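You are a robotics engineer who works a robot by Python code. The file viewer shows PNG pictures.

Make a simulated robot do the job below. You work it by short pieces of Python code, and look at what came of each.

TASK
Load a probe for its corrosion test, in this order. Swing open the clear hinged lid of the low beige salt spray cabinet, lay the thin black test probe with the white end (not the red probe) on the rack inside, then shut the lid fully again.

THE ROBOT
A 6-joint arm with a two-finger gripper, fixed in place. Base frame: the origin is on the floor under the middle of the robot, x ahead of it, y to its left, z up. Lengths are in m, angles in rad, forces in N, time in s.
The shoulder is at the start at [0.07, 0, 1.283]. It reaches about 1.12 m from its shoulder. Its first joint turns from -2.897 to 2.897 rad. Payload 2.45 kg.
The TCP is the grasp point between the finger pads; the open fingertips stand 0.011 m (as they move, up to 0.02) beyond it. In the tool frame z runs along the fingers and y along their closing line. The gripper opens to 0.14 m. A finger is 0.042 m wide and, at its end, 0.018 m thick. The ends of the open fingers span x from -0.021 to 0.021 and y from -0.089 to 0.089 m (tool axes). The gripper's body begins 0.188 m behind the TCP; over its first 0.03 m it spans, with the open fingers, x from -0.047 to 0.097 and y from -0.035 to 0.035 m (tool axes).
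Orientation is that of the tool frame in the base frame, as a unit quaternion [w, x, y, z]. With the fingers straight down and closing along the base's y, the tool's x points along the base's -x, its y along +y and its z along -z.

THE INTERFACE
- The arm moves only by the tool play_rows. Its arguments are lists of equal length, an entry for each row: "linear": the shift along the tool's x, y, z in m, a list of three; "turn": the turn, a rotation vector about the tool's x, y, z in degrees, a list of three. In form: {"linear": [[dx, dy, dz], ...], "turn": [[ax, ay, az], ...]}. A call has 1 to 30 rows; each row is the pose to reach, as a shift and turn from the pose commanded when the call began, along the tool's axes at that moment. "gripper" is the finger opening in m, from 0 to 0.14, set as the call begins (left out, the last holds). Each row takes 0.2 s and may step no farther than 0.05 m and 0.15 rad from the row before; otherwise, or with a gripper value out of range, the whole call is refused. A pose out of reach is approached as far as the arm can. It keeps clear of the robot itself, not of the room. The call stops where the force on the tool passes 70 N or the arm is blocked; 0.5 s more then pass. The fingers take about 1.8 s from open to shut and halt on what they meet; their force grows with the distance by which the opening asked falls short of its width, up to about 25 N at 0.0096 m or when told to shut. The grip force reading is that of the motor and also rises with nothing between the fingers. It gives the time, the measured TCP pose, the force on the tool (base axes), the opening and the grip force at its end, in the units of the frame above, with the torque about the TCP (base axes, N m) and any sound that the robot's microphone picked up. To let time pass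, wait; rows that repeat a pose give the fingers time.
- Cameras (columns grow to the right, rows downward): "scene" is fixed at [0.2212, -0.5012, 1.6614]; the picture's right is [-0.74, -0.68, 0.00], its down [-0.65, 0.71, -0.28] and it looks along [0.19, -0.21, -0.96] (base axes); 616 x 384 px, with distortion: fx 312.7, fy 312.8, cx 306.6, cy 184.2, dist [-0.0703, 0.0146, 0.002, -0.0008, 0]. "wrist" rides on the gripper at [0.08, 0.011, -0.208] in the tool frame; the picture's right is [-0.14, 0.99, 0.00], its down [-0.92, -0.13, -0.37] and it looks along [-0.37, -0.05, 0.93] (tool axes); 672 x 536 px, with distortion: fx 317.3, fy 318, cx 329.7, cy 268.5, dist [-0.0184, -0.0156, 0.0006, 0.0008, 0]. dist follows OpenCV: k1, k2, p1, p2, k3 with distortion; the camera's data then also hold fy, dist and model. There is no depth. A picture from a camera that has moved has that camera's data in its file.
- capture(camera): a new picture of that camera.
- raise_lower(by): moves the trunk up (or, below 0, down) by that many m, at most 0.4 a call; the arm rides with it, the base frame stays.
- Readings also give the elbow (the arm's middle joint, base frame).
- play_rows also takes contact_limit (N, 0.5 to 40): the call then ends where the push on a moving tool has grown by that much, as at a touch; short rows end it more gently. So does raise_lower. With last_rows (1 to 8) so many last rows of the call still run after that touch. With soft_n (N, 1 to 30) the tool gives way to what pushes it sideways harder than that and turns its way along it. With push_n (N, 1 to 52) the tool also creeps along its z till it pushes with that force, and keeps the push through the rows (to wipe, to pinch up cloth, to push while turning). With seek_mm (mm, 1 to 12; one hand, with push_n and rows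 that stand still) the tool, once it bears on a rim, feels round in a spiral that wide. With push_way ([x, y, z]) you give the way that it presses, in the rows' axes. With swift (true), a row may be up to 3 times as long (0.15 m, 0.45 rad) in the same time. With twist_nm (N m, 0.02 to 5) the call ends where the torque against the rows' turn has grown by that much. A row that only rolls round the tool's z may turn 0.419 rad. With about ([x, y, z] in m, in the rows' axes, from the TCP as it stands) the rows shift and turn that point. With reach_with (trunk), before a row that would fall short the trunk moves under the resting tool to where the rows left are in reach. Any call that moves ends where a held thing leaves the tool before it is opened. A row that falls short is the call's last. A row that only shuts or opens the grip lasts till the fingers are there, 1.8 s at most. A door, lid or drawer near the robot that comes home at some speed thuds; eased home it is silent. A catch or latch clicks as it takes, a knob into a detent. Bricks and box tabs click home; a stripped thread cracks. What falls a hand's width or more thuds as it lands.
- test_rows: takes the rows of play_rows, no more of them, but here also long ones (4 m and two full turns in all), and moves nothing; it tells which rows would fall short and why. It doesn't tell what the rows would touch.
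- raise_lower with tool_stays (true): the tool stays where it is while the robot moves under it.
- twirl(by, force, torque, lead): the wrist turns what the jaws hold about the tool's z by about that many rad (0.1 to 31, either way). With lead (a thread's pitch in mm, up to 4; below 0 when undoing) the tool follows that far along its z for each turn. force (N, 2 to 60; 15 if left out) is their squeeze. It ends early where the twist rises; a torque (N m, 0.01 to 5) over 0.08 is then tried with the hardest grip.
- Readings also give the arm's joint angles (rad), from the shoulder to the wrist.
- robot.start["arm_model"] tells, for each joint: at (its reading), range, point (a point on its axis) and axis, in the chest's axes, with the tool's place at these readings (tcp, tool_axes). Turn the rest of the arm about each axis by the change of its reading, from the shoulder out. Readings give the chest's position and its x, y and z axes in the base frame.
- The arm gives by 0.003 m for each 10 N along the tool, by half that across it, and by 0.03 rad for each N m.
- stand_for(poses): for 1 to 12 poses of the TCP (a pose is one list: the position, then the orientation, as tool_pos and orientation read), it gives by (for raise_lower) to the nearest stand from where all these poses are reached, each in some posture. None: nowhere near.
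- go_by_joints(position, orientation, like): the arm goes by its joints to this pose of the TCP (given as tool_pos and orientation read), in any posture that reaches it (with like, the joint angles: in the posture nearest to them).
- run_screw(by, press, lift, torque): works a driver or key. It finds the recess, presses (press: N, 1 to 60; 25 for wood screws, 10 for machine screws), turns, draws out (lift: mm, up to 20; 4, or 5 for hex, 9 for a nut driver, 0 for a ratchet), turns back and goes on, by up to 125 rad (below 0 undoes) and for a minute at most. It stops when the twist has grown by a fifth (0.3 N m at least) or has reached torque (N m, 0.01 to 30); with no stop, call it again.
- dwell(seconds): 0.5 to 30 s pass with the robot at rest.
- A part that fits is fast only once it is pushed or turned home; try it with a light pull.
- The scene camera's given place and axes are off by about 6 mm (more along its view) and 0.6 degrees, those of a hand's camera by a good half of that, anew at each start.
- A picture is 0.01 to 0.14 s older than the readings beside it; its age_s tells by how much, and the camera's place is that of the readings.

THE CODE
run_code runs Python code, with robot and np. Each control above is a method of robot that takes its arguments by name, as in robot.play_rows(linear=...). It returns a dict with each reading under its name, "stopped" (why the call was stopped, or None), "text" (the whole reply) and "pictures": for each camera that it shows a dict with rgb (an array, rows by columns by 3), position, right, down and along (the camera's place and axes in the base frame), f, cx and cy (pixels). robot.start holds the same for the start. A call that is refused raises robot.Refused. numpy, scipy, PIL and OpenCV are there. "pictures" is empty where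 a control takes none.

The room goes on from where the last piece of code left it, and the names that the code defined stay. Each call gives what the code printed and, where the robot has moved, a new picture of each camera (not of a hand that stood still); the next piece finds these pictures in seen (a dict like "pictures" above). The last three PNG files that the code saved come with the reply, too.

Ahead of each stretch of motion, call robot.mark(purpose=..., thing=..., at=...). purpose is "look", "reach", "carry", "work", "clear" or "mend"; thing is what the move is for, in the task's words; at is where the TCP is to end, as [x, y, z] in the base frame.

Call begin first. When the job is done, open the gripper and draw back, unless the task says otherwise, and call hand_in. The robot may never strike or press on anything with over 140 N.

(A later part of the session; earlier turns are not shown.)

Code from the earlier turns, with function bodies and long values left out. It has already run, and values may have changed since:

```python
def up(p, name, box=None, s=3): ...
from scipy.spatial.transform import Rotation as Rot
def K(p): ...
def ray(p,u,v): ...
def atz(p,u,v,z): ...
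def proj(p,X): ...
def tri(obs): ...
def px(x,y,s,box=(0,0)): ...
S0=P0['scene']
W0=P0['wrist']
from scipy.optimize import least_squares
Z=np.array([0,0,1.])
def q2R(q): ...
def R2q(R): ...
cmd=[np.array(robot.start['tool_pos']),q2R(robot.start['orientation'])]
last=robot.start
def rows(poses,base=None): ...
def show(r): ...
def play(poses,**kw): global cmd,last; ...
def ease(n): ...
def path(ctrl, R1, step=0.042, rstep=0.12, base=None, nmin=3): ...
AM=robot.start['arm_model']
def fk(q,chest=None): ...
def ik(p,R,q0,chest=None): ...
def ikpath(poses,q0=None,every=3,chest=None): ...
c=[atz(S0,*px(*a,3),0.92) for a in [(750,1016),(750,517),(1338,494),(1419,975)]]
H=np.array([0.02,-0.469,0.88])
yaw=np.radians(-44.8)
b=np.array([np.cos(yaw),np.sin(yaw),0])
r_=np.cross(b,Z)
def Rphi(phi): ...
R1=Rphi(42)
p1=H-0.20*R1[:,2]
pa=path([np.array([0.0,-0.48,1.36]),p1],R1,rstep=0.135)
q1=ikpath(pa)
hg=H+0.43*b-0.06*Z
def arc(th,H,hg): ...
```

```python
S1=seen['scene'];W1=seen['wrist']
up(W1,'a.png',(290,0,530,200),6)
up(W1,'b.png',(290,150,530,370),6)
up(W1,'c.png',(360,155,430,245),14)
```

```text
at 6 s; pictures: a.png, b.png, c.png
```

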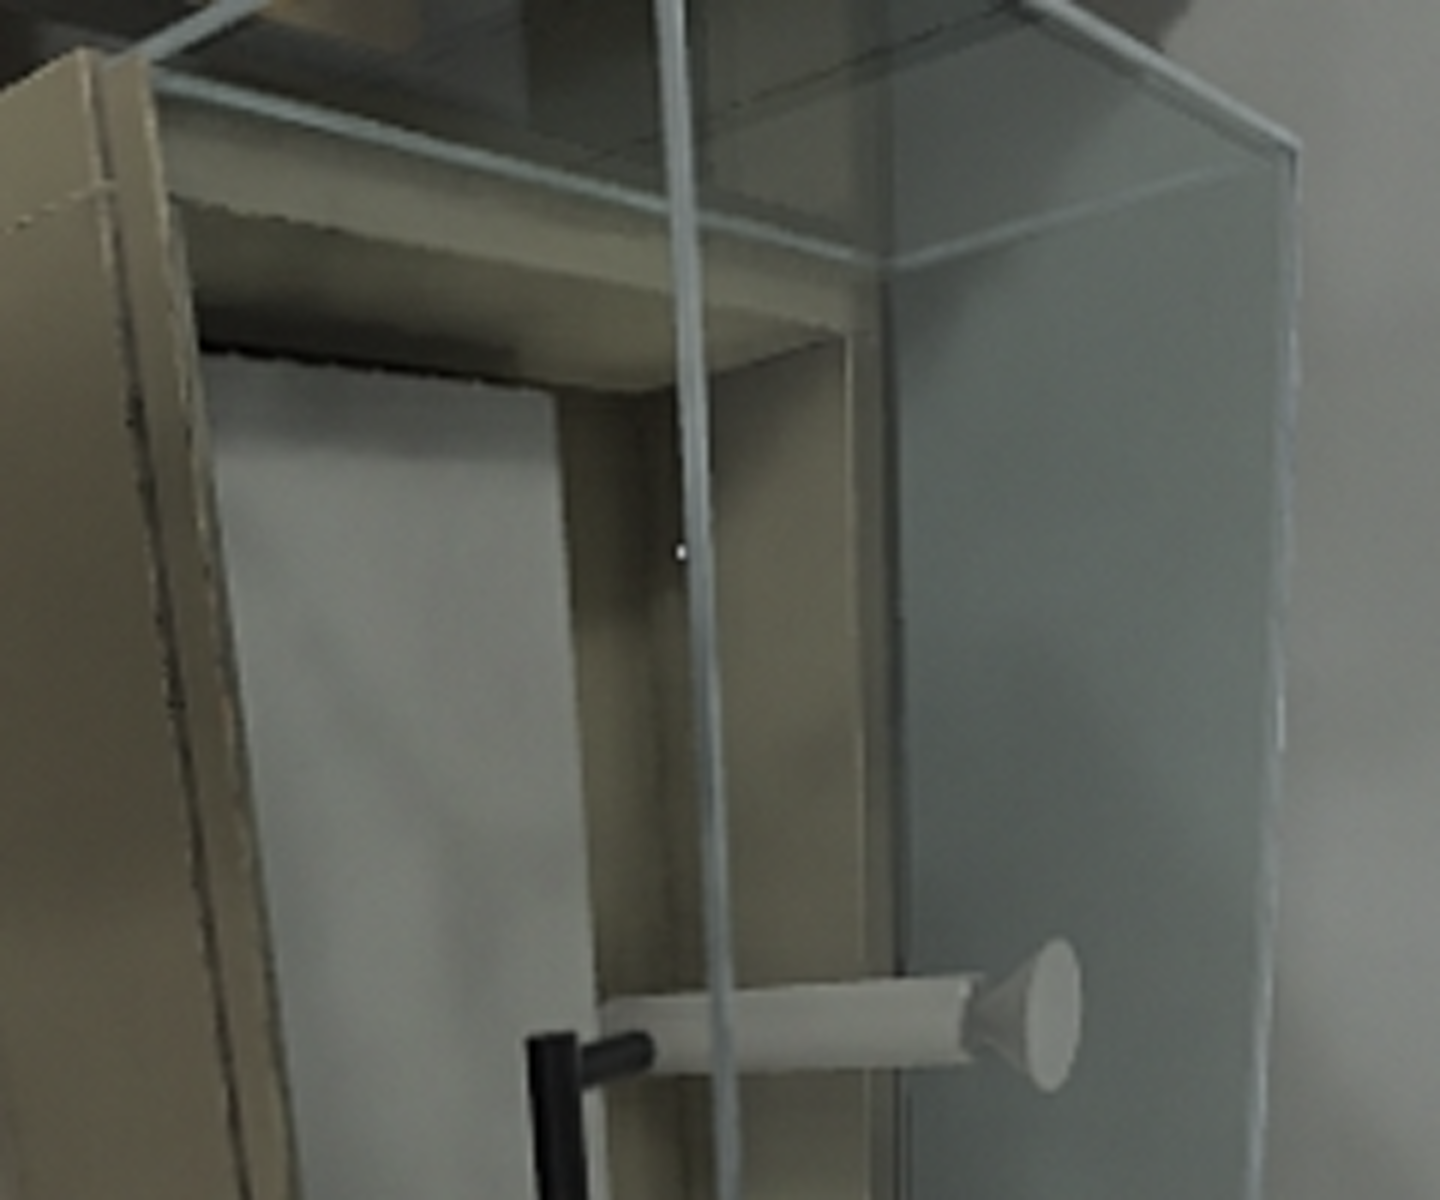

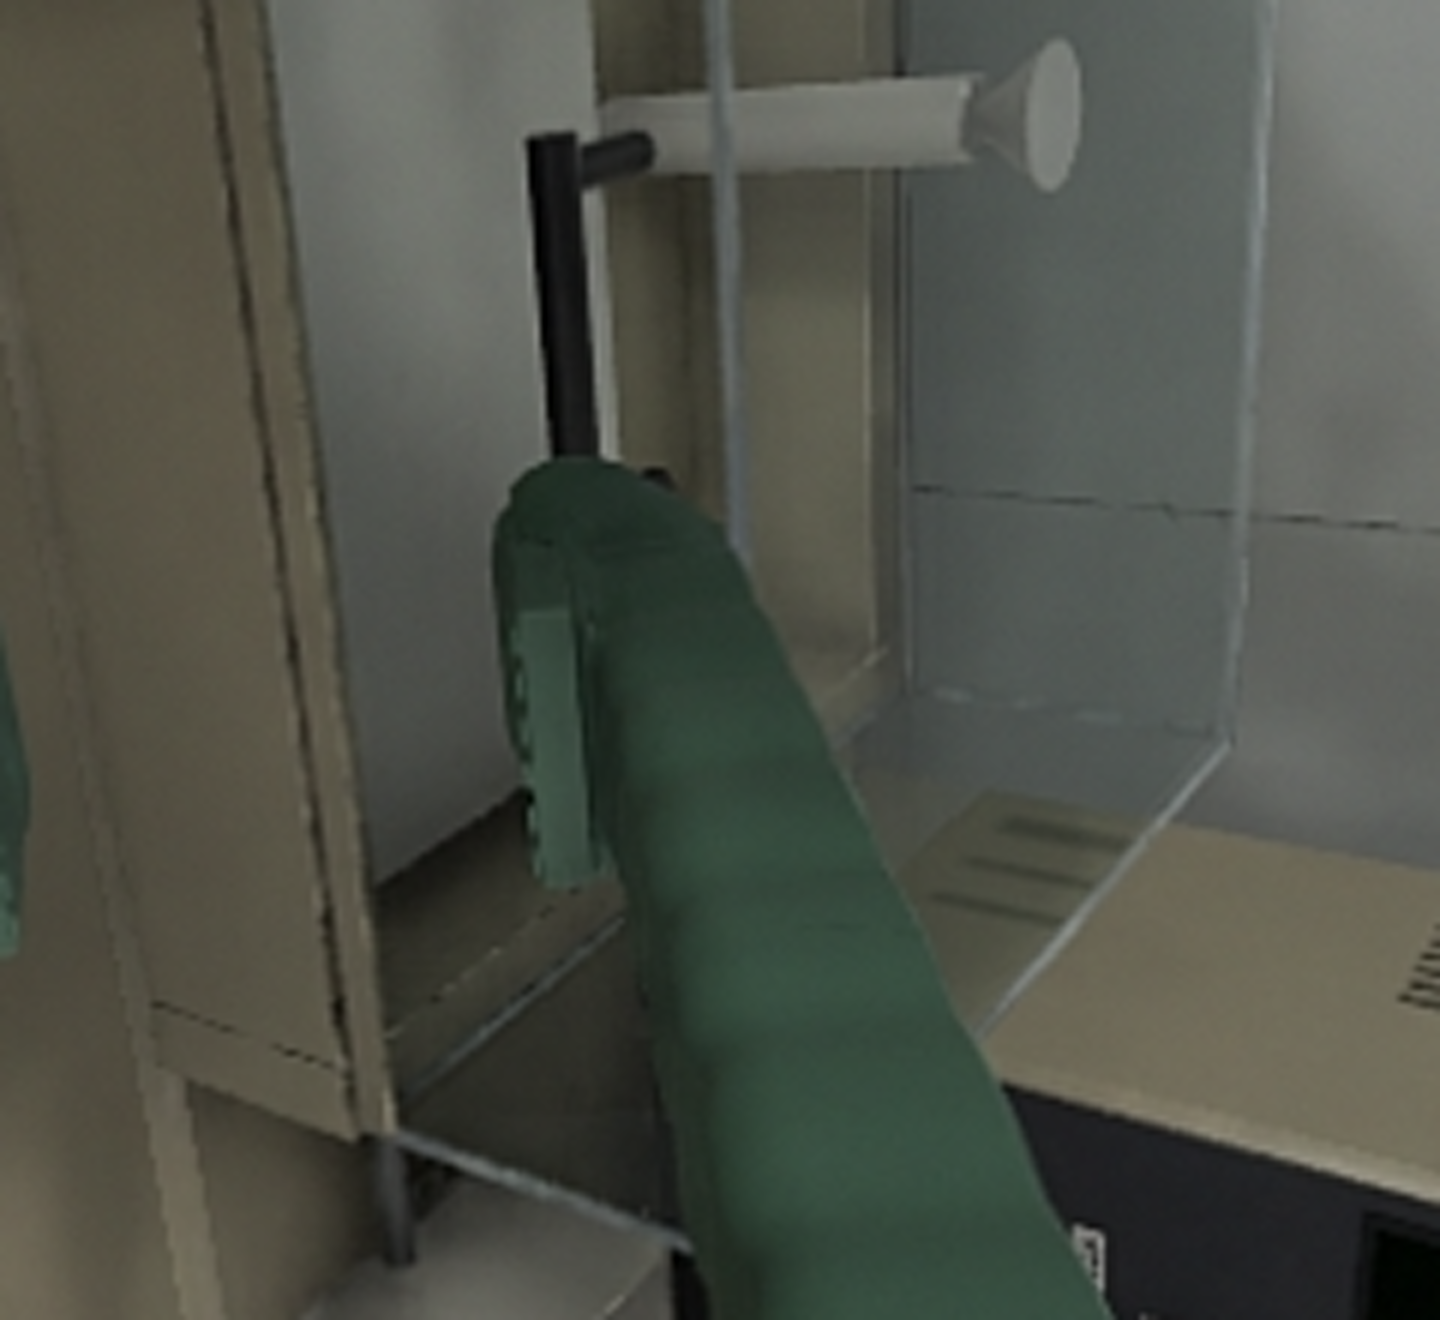

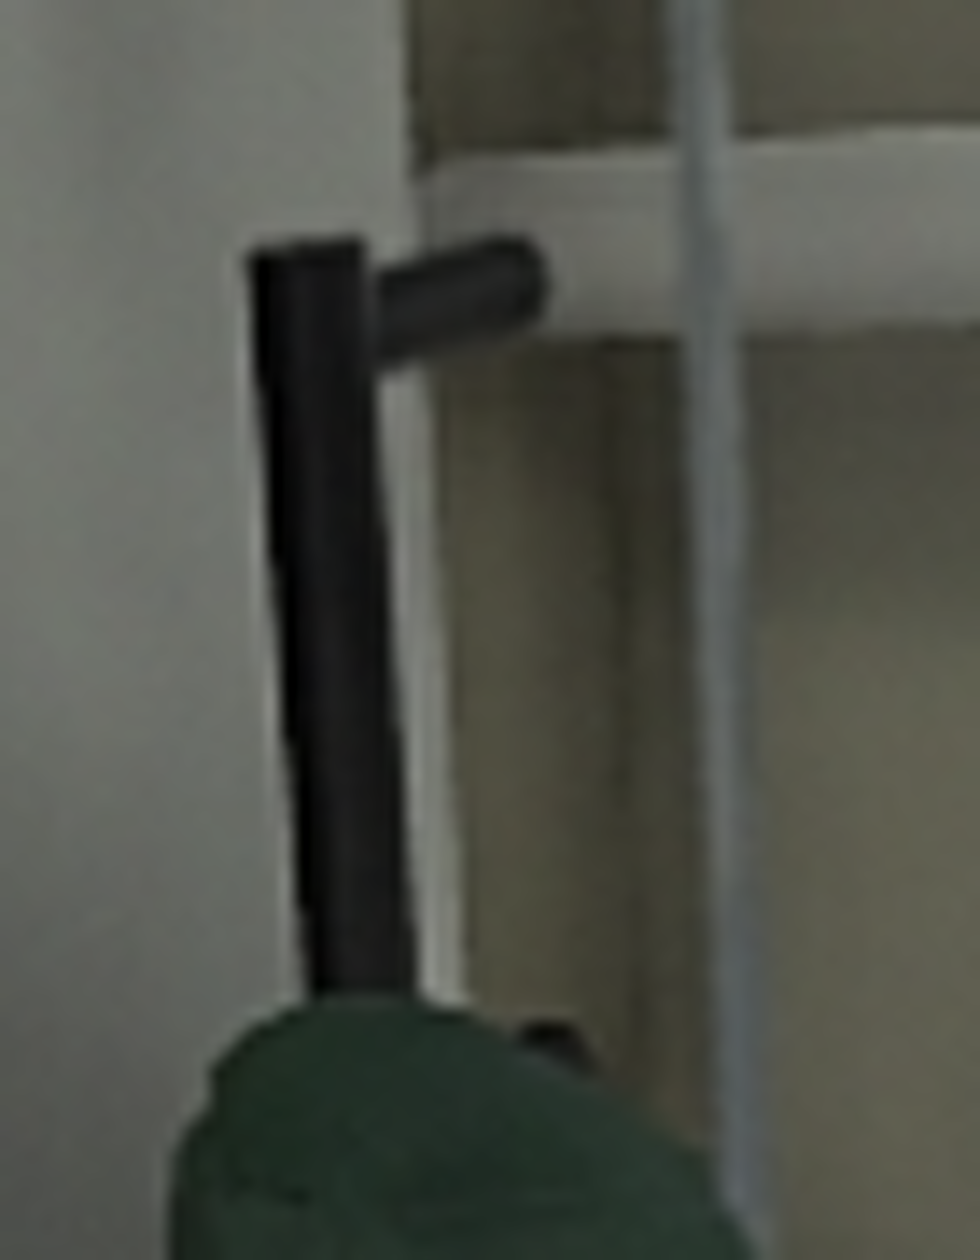

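```python
Sc=lambda x,y:px(x,y,6,(230,130)); Sa=lambda x,y:px(x,y,8,(300,290)); S3=lambda x,y:px(x,y,3)
W25=lambda x,y:px(x,y,2.5); W0b=lambda x,y:px(x,y,8,(240,0))
A1=lambda x,y:px(x,y,6,(290,0));B1=lambda x,y:px(x,y,6,(290,150));C1=lambda x,y:px(x,y,14,(360,155))
cams={'S':S0,'W0':W0,'W1':W1}
OBS={'lidBL':{'S':Sc(121,255),'W0':W25(719,646),'W1':A1(1294,146)},
'lidBR':{'S':Sc(1294,209),'W0':W25(252,326),'W1':B1(1230,743)},
'lidFL':{'S':S3(750,1016),'W0':W0b(1186,1000)},
'botBL':{'S':Sc(165,340),'W1':A1(885,265)},
'botBR':{'S':Sc(1185,298),'W0':W25(333,329),'W1':B1(912,692)},
'rimBL':{'S':Sc(212,385),'W1':A1(848,335)},
'rimBR':{'S':Sc(1138,350),'W1':B1(878,654)},
'noz':{'S':Sc(716,418),'W0':W25(551,429),'W1':A1(1054,1014)},
'rackBL':{'S':Sc(257,650),'W0':W25(784,481),'W1':A1(552,395)},
'rackBR':{'S':Sc(1113,612),'W0':W25(455,235)},
'rackFL':{'S':S3(822,933),'W0':W0b(937,1047)},
'rackFR':{'S':Sa(995,102),'W0':W25(556,53)},
'hL':{'S':Sa(345,463),'W0':W0b(640,372),'W1':C1(306,248)},
'hR':{'S':Sa(665,440),'W0':W0b(352,135)},
'botFR':{'S':Sa(1180,215),'W1':B1(392,1133)},
'ptip':{'S':S3(465,769),'W0':W25(1020,626)},
'rtip':{'S':S3(339,405),'W0':W25(927,908)},
'rend':{'S':S3(317,527),'W0':W25(994,846)},
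}
def corr(p,x):
    R=np.stack([p['right'],p['down'],p['along']],1); R2=R@Rot.from_rotvec(x[3:]).as_matrix()
    q=dict(p);q['position']=np.array(p['position'])+R@x[:3];q['right'],q['down'],q['along']=R2.T;return q
def bundle(OBS,extra=None):
    names=list(OBS)
    X0=np.concatenate([tri([(cams[c],*uv) for c,uv in OBS[n].items()])[0] for n in names])
    def f(x):
        cc={c:corr(p,x[:6] if c[0]=='S' else x[6:12]) for c,p in cams.items()}
        res=[x[:3]/0.005,x[3:6]/0.007,x[6:9]/0.0025,x[9:12]/0.004]
        PT={n:x[12+3*i:15+3*i] for i,n in enumerate(names)}
        for n in names:
            for c,uv in OBS[n].items(): res.append((proj(cc[c],PT[n])[0]-uv)/0.5)
        if extra: res.append(extra(PT))
        return np.concatenate(res)
    s=least_squares(f,np.r_[np.zeros(12),X0],loss='soft_l1',x_scale=0.01)
    return s.x[:6],s.x[6:12],{n:s.x[12+3*i:15+3*i] for i,n in enumerate(names)},s
def ex(P): return np.array([P['lidBL'][2]-P['lidBR'][2],P['lidBL'][2]-P['lidFL'][2],P['hL'][2]-P['hR'][2],P['rackBL'][2]-P['rackBR'][2],P['rackBL'][2]-P['rackFR'][2],P['rackBL'][2]-P['rackFL'][2],P['ptip'][2]-P['rtip'][2],P['rimBL'][2]-P['rimBR'][2]])/0.001
xs,xw,PT,s=bundle(OBS,ex)
print(xs,xw,s.cost)
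def cab(p): return np.array([p@b,p@r_,p[2]])
for n,p in PT.items(): print(n,p,cab(p))
```

```text
[ 0.0036 -0.0021 -0.0001  0.0001  0.0086 -0.002 ] [ 0.0008 -0.0008  0.      0.0044 -0.0015  0.0008] 9.346281729211292
lidBL [ 0.4671 -0.5887  0.9741] [0.7463 0.0886 0.9741]
lidBR [ 0.1407 -0.9174  0.9736] [0.7463 0.5518 0.9736]
lidFL [ 0.216  -0.3383  0.974 ] [0.3916 0.0878 0.974 ]
botBL [ 0.4686 -0.589   0.8506] [0.7476 0.0878 0.8506]
botBR [ 0.1401 -0.9191  0.8522] [0.747  0.5534 0.8522]
rimBL [ 0.4388 -0.5889  0.8473] [0.7263 0.1087 0.8473]
rimBR [ 0.1417 -0.886   0.8476] [0.7248 0.5289 0.8476]
noz [ 0.2587 -0.7076  0.9299] [0.6822 0.3198 0.9299]
rackBL [ 0.348  -0.519   0.8067] [0.6127 0.1231 0.8067]
rackBR [ 0.0709 -0.7969  0.8067] [0.6118 0.5155 0.8067]
rackFL [ 0.2151 -0.387   0.8067] [0.4254 0.123  0.8067]
rackFR [-0.0601 -0.6642  0.8066] [0.4254 0.5136 0.8066]
hL [ 0.0604 -0.4522  0.9557] [0.3615 0.2783 0.9557]
hR [ 0.0022 -0.5121  0.9557] [0.3624 0.3618 0.9557]
botFR [-0.1094 -0.6687  0.8557] [0.3936 0.5515 0.8557]
ptip [ 0.4927 -0.3072  0.9522] [ 0.5661 -0.1291  0.9522]
rtip [ 0.8043 -0.4244  0.9522] [ 0.8698 -0.2656  0.9522]
rend [ 0.7353 -0.3455  0.9475] [ 0.7652 -0.273   0.9475]
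at 6 s; pictures: none, as the robot has not moved
```

```python
def W(bb,rr,zz): return bb*b+rr*r_+zz*Z
H=(PT['hL']+PT['hR'])/2; hg=W(0.748,H@r_,0.852)
sh=np.array([0.07,0,1.2837])
for th in (70,80,90,95,100,105,110):
    print(th,cab(arc(th,H,hg)),[(f,round(np.linalg.norm(arc(th,H,hg)-0.325*Rphi(f)[:,2]-sh),3)) for f in (40,50,60,70)])
R2=Rphi(22); p2=H-0.055*R2[:,2]
pa=path([H-0.11*R2[:,2],p2],R2,step=0.035,rstep=0.09)
t=robot.test_rows(**rows(pa+[(arc(t,H,hg),Rphi(22+40*t/90)) for t in np.linspace(0,90,10)]))['text'];print(t)
if t.startswith('every'):
    robot.mark(purpose="reach",thing="handle of the clear hinged lid",at=H.tolist())
    r=play(pa,gripper=0.04)
```

```text
70 [0.7134 0.3201 1.2502] [(40, np.float64(0.582)), (50, np.float64(0.624)), (60, np.float64(0.67)), (70, np.float64(0.718))]
80 [0.783  0.3201 1.2502] [(40, np.float64(0.634)), (50, np.float64(0.677)), (60, np.float64(0.724)), (70, np.float64(0.773))]
90 [0.8517 0.3201 1.238 ] [(40, np.float64(0.685)), (50, np.float64(0.728)), (60, np.float64(0.775)), (70, np.float64(0.825))]
95 [0.8849 0.3201 1.2275] [(40, np.float64(0.71)), (50, np.float64(0.752)), (60, np.float64(0.8)), (70, np.float64(0.85))]
100 [0.9171 0.3201 1.2142] [(40, np.float64(0.734)), (50, np.float64(0.776)), (60, np.float64(0.824)), (70, np.float64(0.874))]
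105 [0.948  0.3201 1.1981] [(40, np.float64(0.757)), (50, np.float64(0.799)), (60, np.float64(0.846)), (70, np.float64(0.897))]
110 [0.9774 0.3201 1.1793] [(40, np.float64(0.78)), (50, np.float64(0.821)), (60, np.float64(0.868)), (70, np.float64(0.919))]
every row is in reach
time_s: 8.2
tool_pos: [-0.0042, -0.4485, 0.9769]
orientation: [0.516, 0.766, 0.319, 0.213]
contact_force: [-0.3, 0.5, 0.1]
moment: [0.03, 0.02, -0.04]
width: 0.0392
grip_force: 0.0
joint angles: [2.443, 0.972, 0.0, 2.262, 1.522, 1.176, -1.672]
elbow: [-0.2103, -0.2357, 1.4825]
joints allow a turn about the tool's z of: [4.538, -1.222]
trunk travel left (down, up): [-0.093, 0.137]
chest position: [0.04, 0.0008, 1.2837]
chest axes: [[1.0, 0.0, 0.0], [0.0, 1.0, -0.0001], [0.0, 0.0001, 1.0]]
err [ 0.0007 -0.0023  0.0006] [-0.0201  0.2147 -0.0932]
at 8 s; pictures: scene, wrist
```

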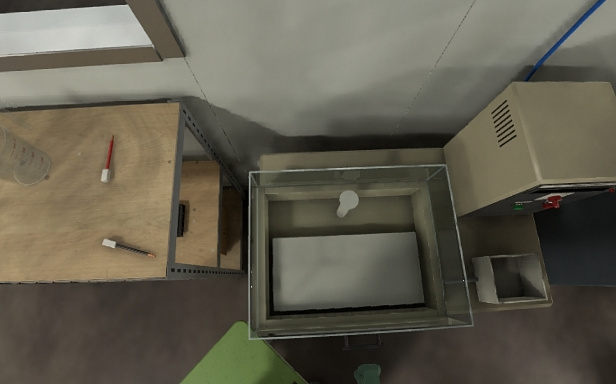

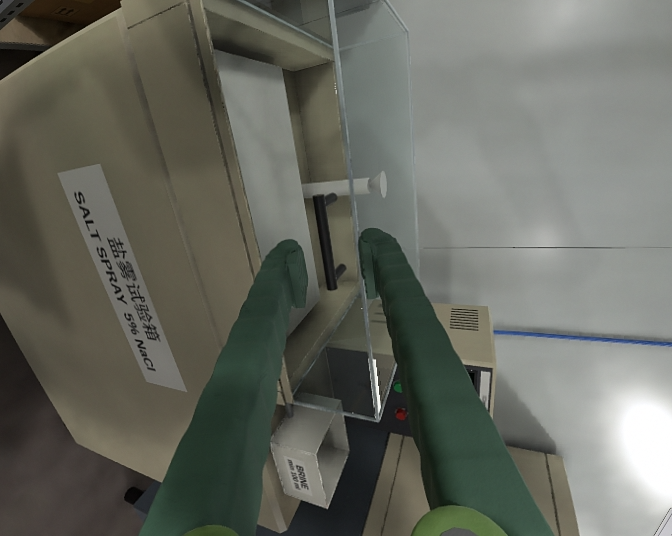

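```python
W2=seen['wrist'];cams['W2']=W2
for n in ('hL','hR','lidBL','noz','rackBL','botFR'): print(n,proj(corr(W2,xw),PT[n]))
up(W2,'a.png',(270,160,400,320),8)
up(W2,'b.png',(250,0,430,100),8)
up(W2,'c.png',(270,340,400,440),8)
```

```text
hL [[319.1752 194.8354]]
hR [[333.4766 287.2085]]
lidBL [[407.7957  30.7898]]
noz [[383.5009 183.9674]]
rackBL [[281.4699  66.0915]]
botFR [[292.3043 401.3092]]
at 8 s; pictures: a.png, b.png, c.png
```

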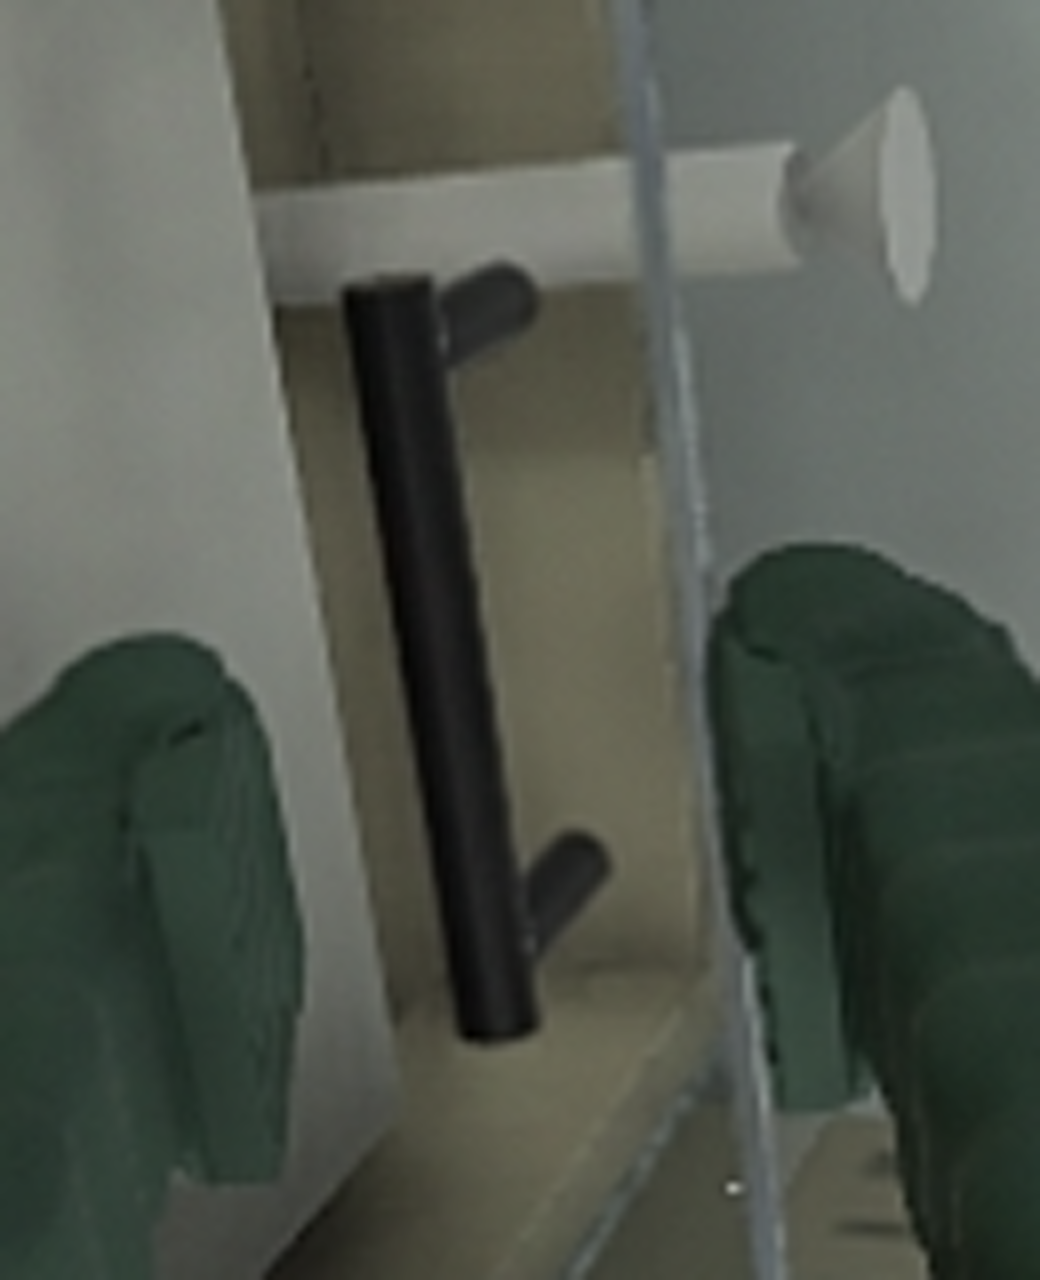

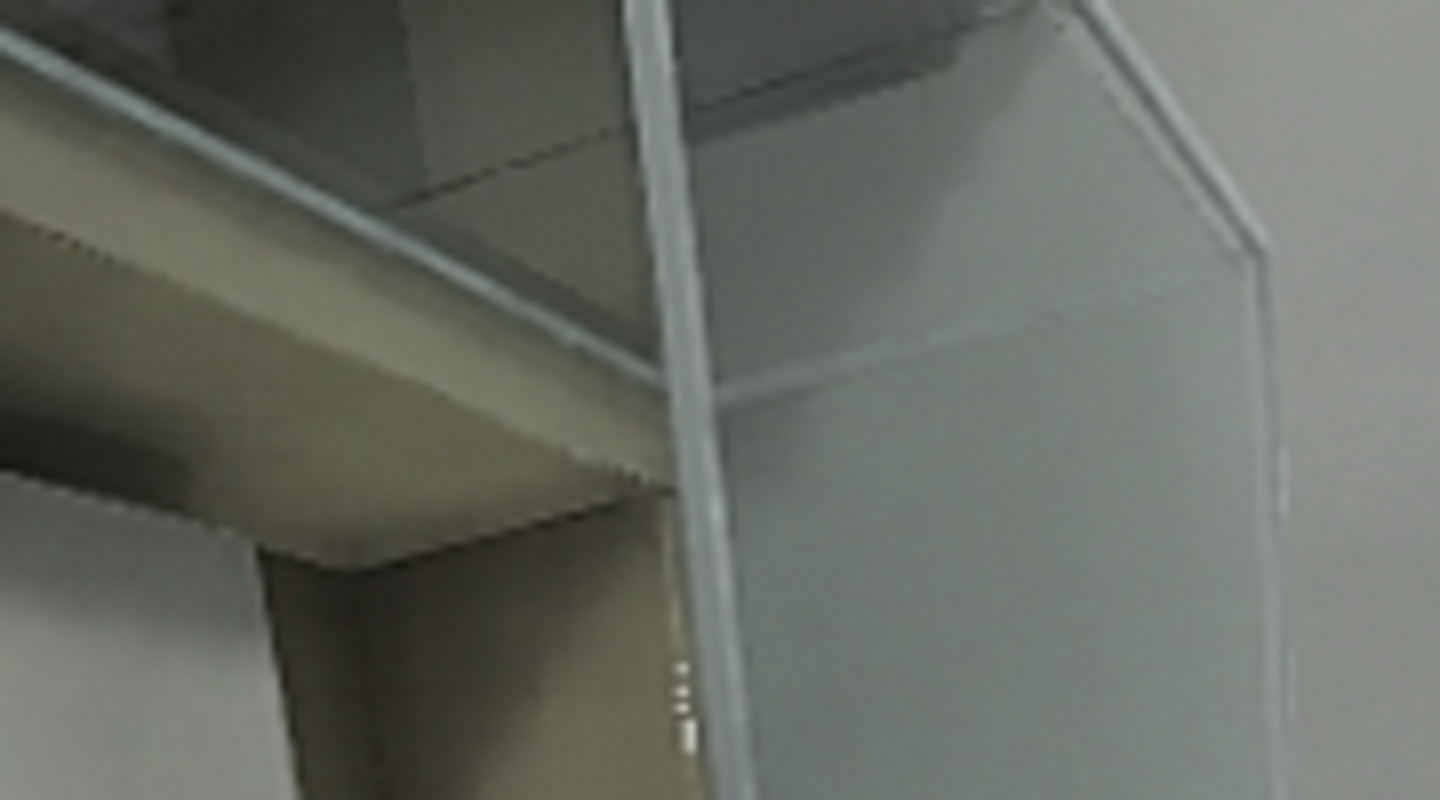

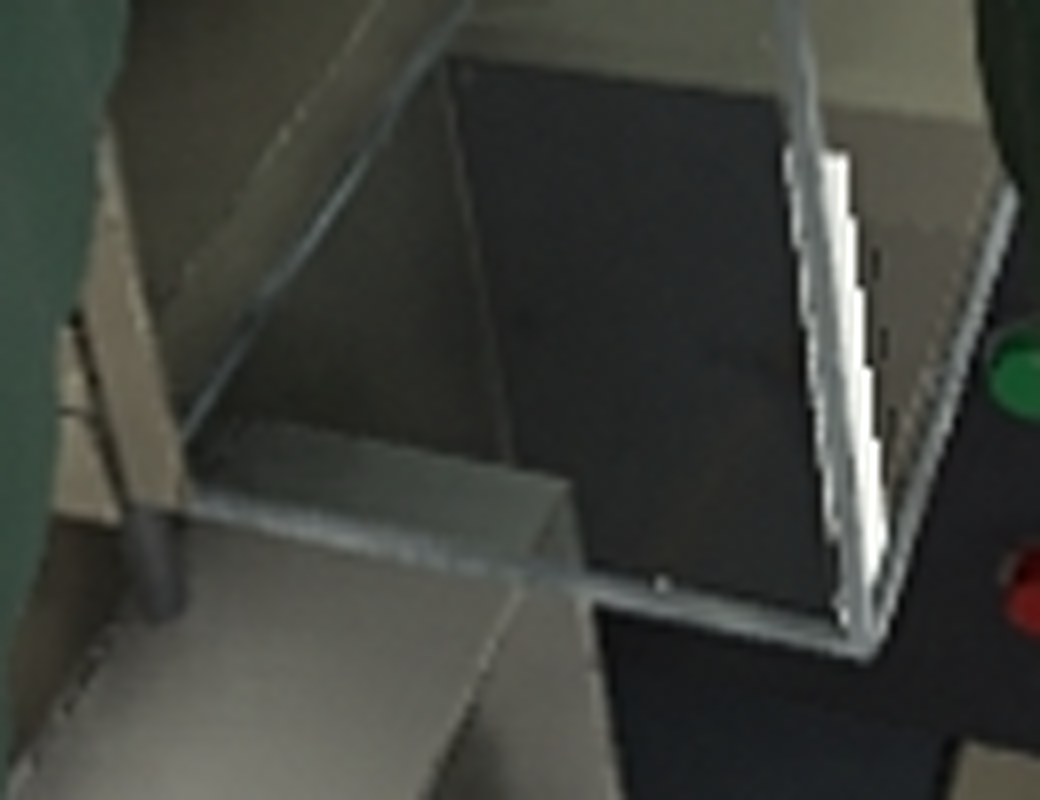

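```python
A2=lambda x,y:px(x,y,8,(270,160));B2=lambda x,y:px(x,y,8,(250,0));C2=lambda x,y:px(x,y,8,(270,340))
OBS['hL']['W2']=A2(387,286);OBS['hR']['W2']=A2(499,1026);OBS['noz']['W2']=A2(908,196)
OBS['lidBL']['W2']=B2(1264,250);OBS['rackBL']['W2']=B2(256,541)
OBS['lidFR']={'S':Sa(1383,280),'W2':C2(866,650)}
OBS['postL']={'W1':C1(510,282),'W2':A2(503,299)}
OBS['postR']={'W2':A2(577,864),'W1':C1(555,1065)}
def ex2(P): return np.r_[ex(P),np.array([P['lidFR'][2]-P['lidFL'][2],P['postL'][2]-P['hL'][2],P['postR'][2]-P['hL'][2]])/0.001]
xs,xw,PT,s=bundle(OBS,ex2)
print(xs,xw,s.cost)
for n,p in PT.items(): print(n,p,cab(p))
Wc=corr(W2,xw)
pm=np.array(last['tool_pos']);Rm=q2R(last['orientation'])
# finger pad outline in the tool frame
def onplane(p,uv,P,n):
    o,d=ray(p,*uv);return o+d*((P-o)@n)/(d@n)
for nm,uv,y in [('Lpad',A2(225,680),-.0196),('Lpad',A2(265,730),-.0196),('Lpad',A2(303,960),-.0196),('Lpad',A2(285,1183),-.0196),('Rpad',A2(778,1108),.0196),('Rpad',A2(710,640),.0196)]:
    print(nm,Rm.T@(onplane(Wc,uv,pm+y*Rm[:,1],Rm[:,1])-pm))
Sx=corr(S0,xs)
print('tip in scene',Rm.T@(onplane(Sx,(368,364),pm+0.03*Rm[:,1],Rm[:,1])-pm))
```

```text
[ 0.0039 -0.0029  0.001   0.002   0.0095 -0.0014] [ 0.0001 -0.0012  0.001   0.0025 -0.0036  0.001 ] 11.307427008842001
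lidBL [ 0.469  -0.5914  0.9708] [0.7495 0.0892 0.9708]
lidBR [ 0.1409 -0.9216  0.9702] [0.7493 0.5546 0.9702]
lidFL [ 0.2171 -0.3401  0.971 ] [0.3937 0.0883 0.971 ]
botBL [ 0.4709 -0.5921  0.8462] [0.7514 0.0883 0.8462]
botBR [ 0.1404 -0.9238  0.8477] [0.7505 0.5566 0.8477]
rimBL [ 0.441  -0.592   0.8429] [0.73   0.1093 0.8429]
rimBR [ 0.142  -0.8905  0.8432] [0.7282 0.5319 0.8432]
noz [ 0.2598 -0.7109  0.9262] [0.6853 0.3213 0.9262]
rackBL [ 0.3495 -0.522   0.8027] [0.6158 0.1241 0.8027]
rackBR [ 0.0712 -0.8006  0.8027] [0.6146 0.5179 0.8027]
rackFL [ 0.2164 -0.3892  0.8027] [0.4278 0.1237 0.8027]
rackFR [-0.06   -0.6671  0.8026] [0.4275 0.5156 0.8026]
hL [ 0.0612 -0.4542  0.9522] [0.3635 0.2792 0.9522]
hR [ 0.0022 -0.5143  0.9519] [0.364  0.3634 0.9519]
botFR [-0.1102 -0.6719  0.8516] [0.3953 0.5544 0.8516]
ptip [ 0.4947 -0.3092  0.9492] [ 0.5689 -0.1291  0.9492]
rtip [ 0.8075 -0.427   0.9492] [ 0.8739 -0.266   0.9492]
rend [ 0.738  -0.3478  0.9447] [ 0.7687 -0.2732  0.9447]
lidFR [-0.1111 -0.6699  0.9712] [0.3932 0.5537 0.9712]
postL [ 0.0776 -0.481   0.952 ] [0.394  0.2866 0.952 ]
postR [ 0.0284 -0.5294  0.952 ] [0.3932 0.3557 0.952 ]
Lpad [ 0.0187 -0.0196  0.0031]
Lpad [ 0.0077 -0.0196  0.022 ]
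Lpad [-0.015  -0.0196  0.0192]
Lpad [-0.0204 -0.0196 -0.016 ]
Rpad [ 0.01    0.0196 -0.072 ]
Rpad [ 0.0337  0.0196 -0.0539]
tip in scene [0.0002 0.03   0.0173]
at 8 s; pictures: none, as the robot has not moved
```

```python
H=(PT['hL']+PT['hR'])/2; hg=W(0.752,H@r_,0.846)
OFF=0.004
p3=H-OFF*R2[:,2]+np.array([0,0.001,0])
r=play(path([p3],R2,step=0.02),gripper=0.03)
if not r['stopped'] and np.linalg.norm(r['contact_force'])<3:
    r=play([(p3,R2)],gripper=0.0)
```

```text
time_s: 9.5
tool_pos: [0.0289, -0.4815, 0.9551]
orientation: [0.515, 0.766, 0.319, 0.214]
contact_force: [0.1, 0.1, 0.4]
moment: [0.01, -0.05, -0.03]
width: 0.0296
grip_force: 0.0
joint angles: [2.314, 1.033, 0.0, 2.232, 1.662, 1.192, -1.705]
elbow: [-0.1867, -0.2771, 1.4613]
joints allow a turn about the tool's z of: [4.712, -1.222]
trunk travel left (down, up): [-0.093, 0.137]
chest position: [0.0401, 0.0006, 1.2837]
chest axes: [[1.0, 0.0, -0.0001], [0.0, 1.0, 0.0001], [0.0001, -0.0001, 1.0]]
err [-0.0002 -0.0008  0.0016] [ 0.1042  0.1636 -0.0094]
time_s: 10.7
tool_pos: [0.0286, -0.4811, 0.9547]
orientation: [0.515, 0.767, 0.318, 0.213]
contact_force: [0.2, -0.1, -0.4]
mean force: [0.1, 0.34, -0.4]
moment: [0.19, -0.1, -0.13]
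width: 0.0083
grip_force: 24.9
joint angles: [2.314, 1.033, 0.0, 2.232, 1.662, 1.19, -1.705]
elbow: [-0.1866, -0.2808, 1.4591]
joints allow a turn about the tool's z of: [4.712, -1.222]
trunk travel left (down, up): [-0.093, 0.137]
chest position: [0.04, 0.0007, 1.2836]
chest axes: [[1.0, 0.0, 0.0], [0.0, 1.0, 0.0], [0.0, 0.0, 1.0]]
err [-0.0005 -0.0004  0.0012] [ 0.1514  0.2167 -0.1928]
at 11 s; pictures: scene, wrist
```

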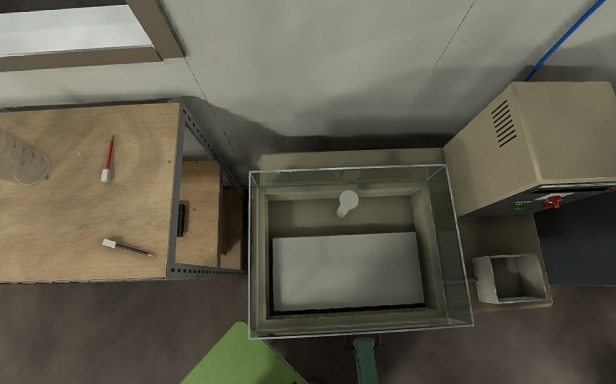

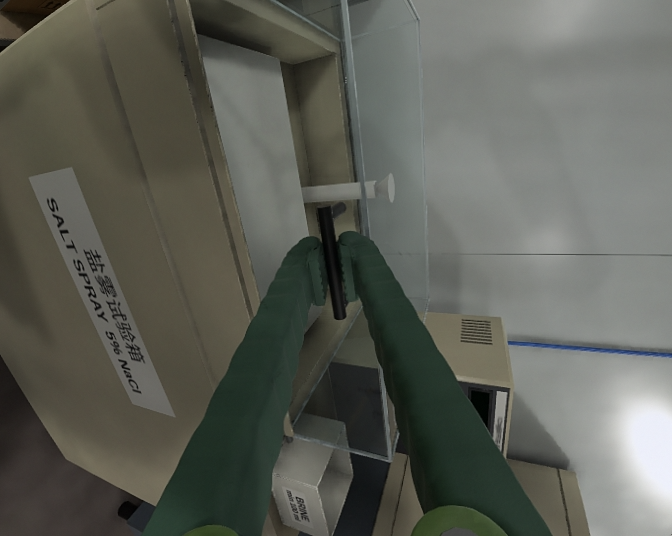

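```python
W3=seen['wrist']
def phi(th): return np.interp(th,[0,70,90,100,110],[22,54,56,52,42])
def lidpose(th):
    R=Rphi(phi(th)); return (arc(th,H,hg)-OFF*R[:,2]+np.array([0,0.001,0]),R)
def lidrows(t0,t1,n): return [lidpose(t0+(t1-t0)*e) for e in ease(n)]
def lidforce(th):
    F=np.array(last.get('mean force',last['contact_force']));u=arc(th,H,hg)-hg;u/=np.linalg.norm(u);tg=np.cross(-r_,u)
    print('radial out',F@u,'tangent open',F@tg,'along',F@r_)
pa=lidrows(0,22,9)
robot.mark(purpose="work",thing="clear hinged lid: swing open",at=lidpose(90)[0].tolist())
r=play(pa);lidforce(22)
```

```text
time_s: 12.9
tool_pos: [0.0778, -0.5311, 1.092]
orientation: [0.446, 0.808, 0.335, 0.186]
contact_force: [-3.5, -0.5, -4.1]
moment: [0.01, 0.05, -0.01]
width: 0.0077
grip_force: 24.6
joint angles: [2.066, 0.532, 0.0, 2.342, 1.682, 0.956, -1.253]
elbow: [-0.0482, -0.2171, 1.6224]
joints allow a turn about the tool's z of: [4.189, -1.745]
trunk travel left (down, up): [-0.093, 0.137]
chest position: [0.0398, 0.0003, 1.2837]
chest axes: [[1.0, 0.0, 0.0002], [0.0, 1.0, 0.0003], [-0.0002, -0.0003, 1.0]]
err [ 0.0003 -0.0023  0.0001] [ 0.1457  0.0036 -0.1061]
radial out -0.7874189204909768 tangent open -4.5532298044032595 along 2.8210051031408416
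at 13 s; pictures: scene, wrist
```

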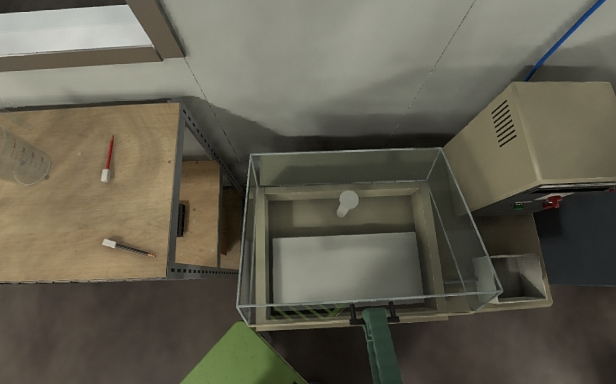

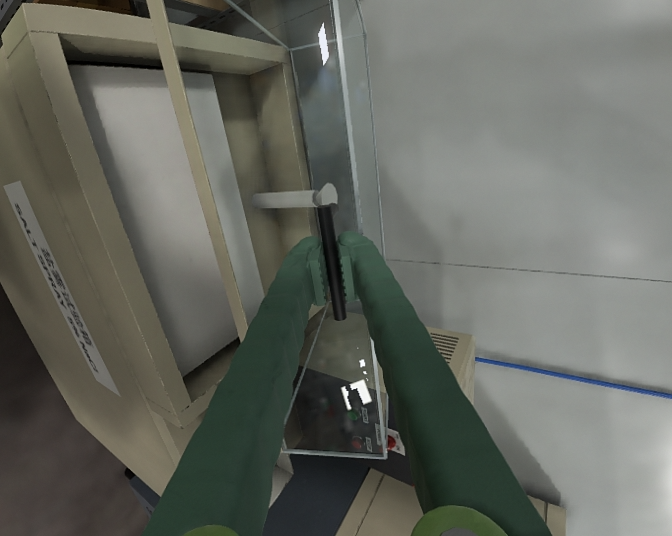

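```python
W4=seen['wrist']
r=play(lidrows(22,65,13));lidforce(65)
```

```text
time_s: 15.9
tool_pos: [0.2565, -0.7102, 1.2428]
orientation: [0.3, 0.874, 0.362, 0.124]
contact_force: [-4.9, -5.9, -11.8]
moment: [0.04, 0.16, 0.04]
width: 0.0066
grip_force: 24.9
joint angles: [1.487, 0.44, 0.0, 1.625, 0.7, 0.665, 0.396]
elbow: [0.0864, -0.2133, 1.643]
joints allow a turn about the tool's z of: [2.618, -3.316]
trunk travel left (down, up): [-0.093, 0.137]
chest position: [0.039, -0.0008, 1.2824]
chest axes: [[1.0, 0.0, 0.0002], [0.0, 1.0, 0.0012], [-0.0002, -0.0012, 1.0]]
err [-0.0007 -0.003  -0.0031] [ 0.269   0.3063 -0.2114]
radial out -11.745416525910587 tangent open -1.3221937617325694 along 7.639174974387087
at 16 s; pictures: scene, wrist
```

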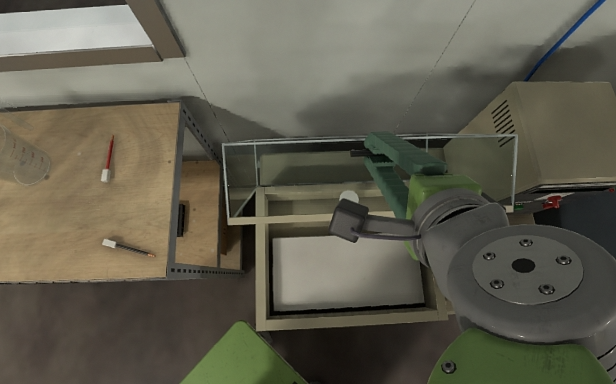

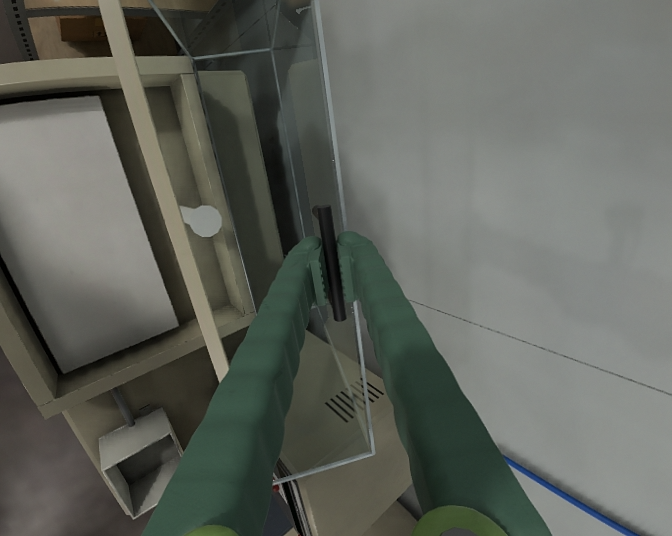

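```python
W5=seen['wrist'];S5=seen['scene']
pm=np.array(last['tool_pos']);Rm=q2R(last['orientation']);hm=pm+OFF*Rm[:,2]
print(cab(hm),np.linalg.norm((cab(hm)-cab(hg))[[0,2]]),np.linalg.norm(H-hg))
hg=W(0.750,H@r_,0.8435)
def phi(th): return np.interp(th,[0,70,90,100,105,110],[22,54,54,50,45,40])
def lidpose(th):
    R=Rphi(phi(th)); return (arc(th,H,hg)-OFF*R[:,2]+np.array([0,0.001,0])+r_*0.002*min(th,90)/65,R)
print(lidpose(65)[0]-pm)
pa=[lidpose(t) for t in np.arange(67,109,2)]
print(robot.test_rows(**rows(pa))['text']); ikpath(pa)
Sx=corr(S0,xs)
print('shelf back',cab(atz(Sx,100,107,0.94)), 'frame',cab(tri([(Sx,186,56),(corr(W0,xw),*W25(672,968))])[0]))
up(S5,'a.png',(200,100,540,250),5)
up(W5,'b.png',(280,180,390,340),6)
```

```text
[0.6849 0.3232 1.2396] 0.399322045807609 0.40249327577543587
[ 0.0001  0.0008 -0.0002]
every row is in reach
0 [ 0.266 -0.719  1.245] [1.47 0.47 0.   1.57 0.66 0.68 0.45] 0.0 elbow [ 0.09 -0.22  1.64] wrist [ 0.13 -0.58  1.5 ]
3 [ 0.296 -0.749  1.248] [1.42 0.55 0.   1.41 0.55 0.73 0.6 ] 0.0 elbow [ 0.11 -0.25  1.62] wrist [ 0.16 -0.62  1.51]
6 [ 0.326 -0.779  1.247] [1.38 0.64 0.   1.26 0.5  0.77 0.69] 0.0 elbow [ 0.12 -0.28  1.59] wrist [ 0.19 -0.65  1.51]
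9 [ 0.355 -0.808  1.241] [1.35 0.74 0.   1.09 0.45 0.81 0.77] 0.0 elbow [ 0.14 -0.3   1.56] wrist [ 0.22 -0.68  1.5 ]
12 [ 0.384 -0.837  1.231] [1.32 0.86 0.   0.91 0.42 0.85 0.84] 0.0 elbow [ 0.15 -0.33  1.52] wrist [ 0.25 -0.7   1.49]
15 [ 0.412 -0.865  1.217] [1.3  0.96 0.   0.77 0.43 0.85 0.86] 0.0 elbow [ 0.17 -0.35  1.49] wrist [ 0.27 -0.72  1.47]
18 [ 0.439 -0.891  1.198] [1.29 1.06 0.   0.67 0.48 0.79 0.83] 0.0 elbow [ 0.18 -0.37  1.45] wrist [ 0.28 -0.74  1.43]
20 [ 0.456 -0.908  1.184] [1.28 1.1  0.   0.65 0.57 0.71 0.77] 0.0 elbow [ 0.18 -0.37  1.43] wrist [ 0.29 -0.74  1.4 ]
shelf back [ 0.9635 -0.3196  0.94  ] frame [ 1.0085 -0.0459  1.0664]
at 16 s; pictures: scene, wrist, a.png, b.png
```

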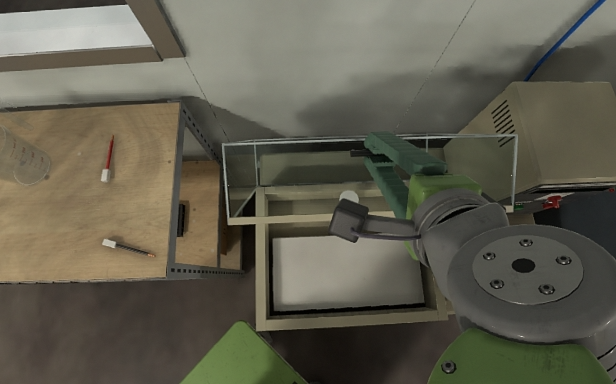

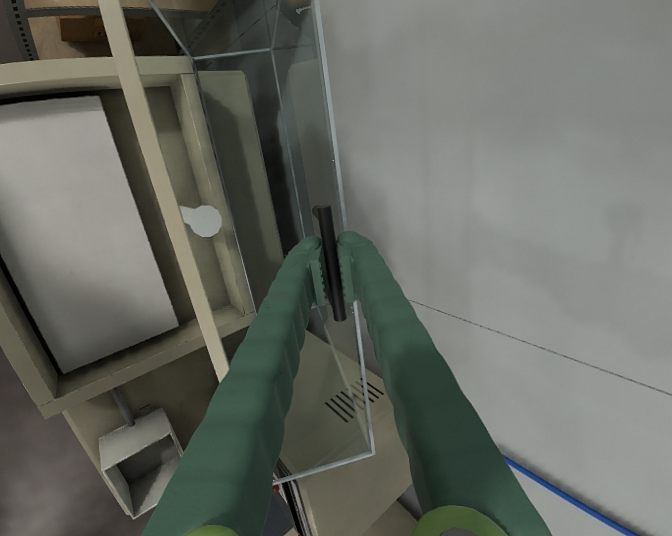

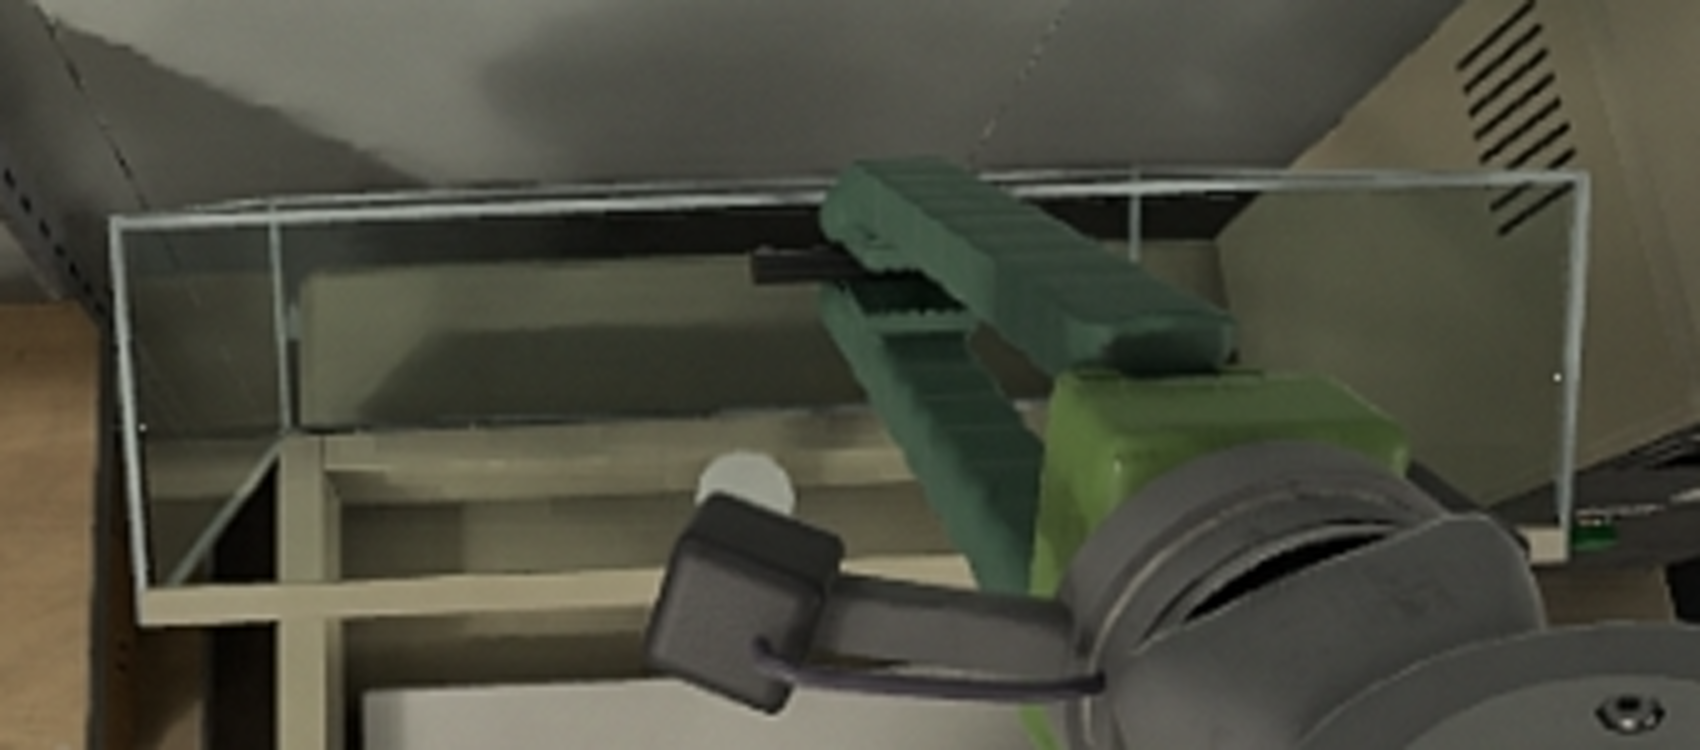

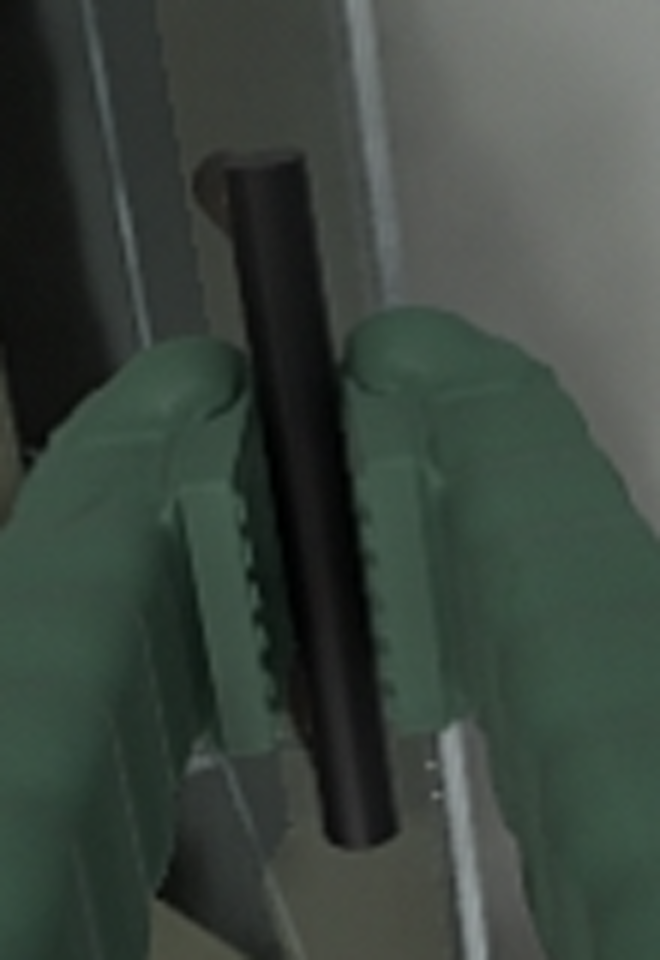

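```python
def curth():
    pm=np.array(last['tool_pos']);Rm=q2R(last['orientation']);d=cab(pm+OFF*Rm[:,2])-cab(hg);d0=cab(H)-cab(hg)
    return np.degrees(np.arctan2(d[2],-d[0])-np.arctan2(d0[2],-d0[0])),np.hypot(d[0],d[2])-np.hypot(d0[0],d0[2]),d[1]
r=play([lidpose(t) for t in np.arange(67,100,2)],contact_limit=6)
print(curth());lidforce(curth()[0])
```

```text
time_s: 17.3
tool_pos: [0.2676, -0.7197, 1.2455]
orientation: [0.293, 0.876, 0.364, 0.121]
contact_force: [-0.7, -3.9, -6.5]
moment: [-0.04, -0.04, 0.16]
width: 0.0066
grip_force: 25.1
joint angles: [1.466, 0.469, 0.0, 1.562, 0.641, 0.686, 0.473]
elbow: [0.0951, -0.225, 1.6349]
joints allow a turn about the tool's z of: [2.443, -3.491]
trunk travel left (down, up): [-0.093, 0.137]
chest position: [0.0393, -0.0003, 1.2825]
chest axes: [[1.0, 0.0, -0.0001], [0.0, 1.0, 0.0008], [0.0001, -0.0008, 1.0]]
stopped in row 2: the force on the tool changed by as much as was asked; the commanded pose now lies on the row's line, as far along as the tool got
err [-0.1534  0.154   0.0344] [ 1.8111  1.9272 -0.0986]
(np.float64(67.07402675065319), np.float64(0.0007660360662153365), np.float64(0.0008363423430294836))
radial out -6.731645733551371 tangent open 1.4154964395366372 along 3.260569819466948
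at 17 s; pictures: scene, wrist
```

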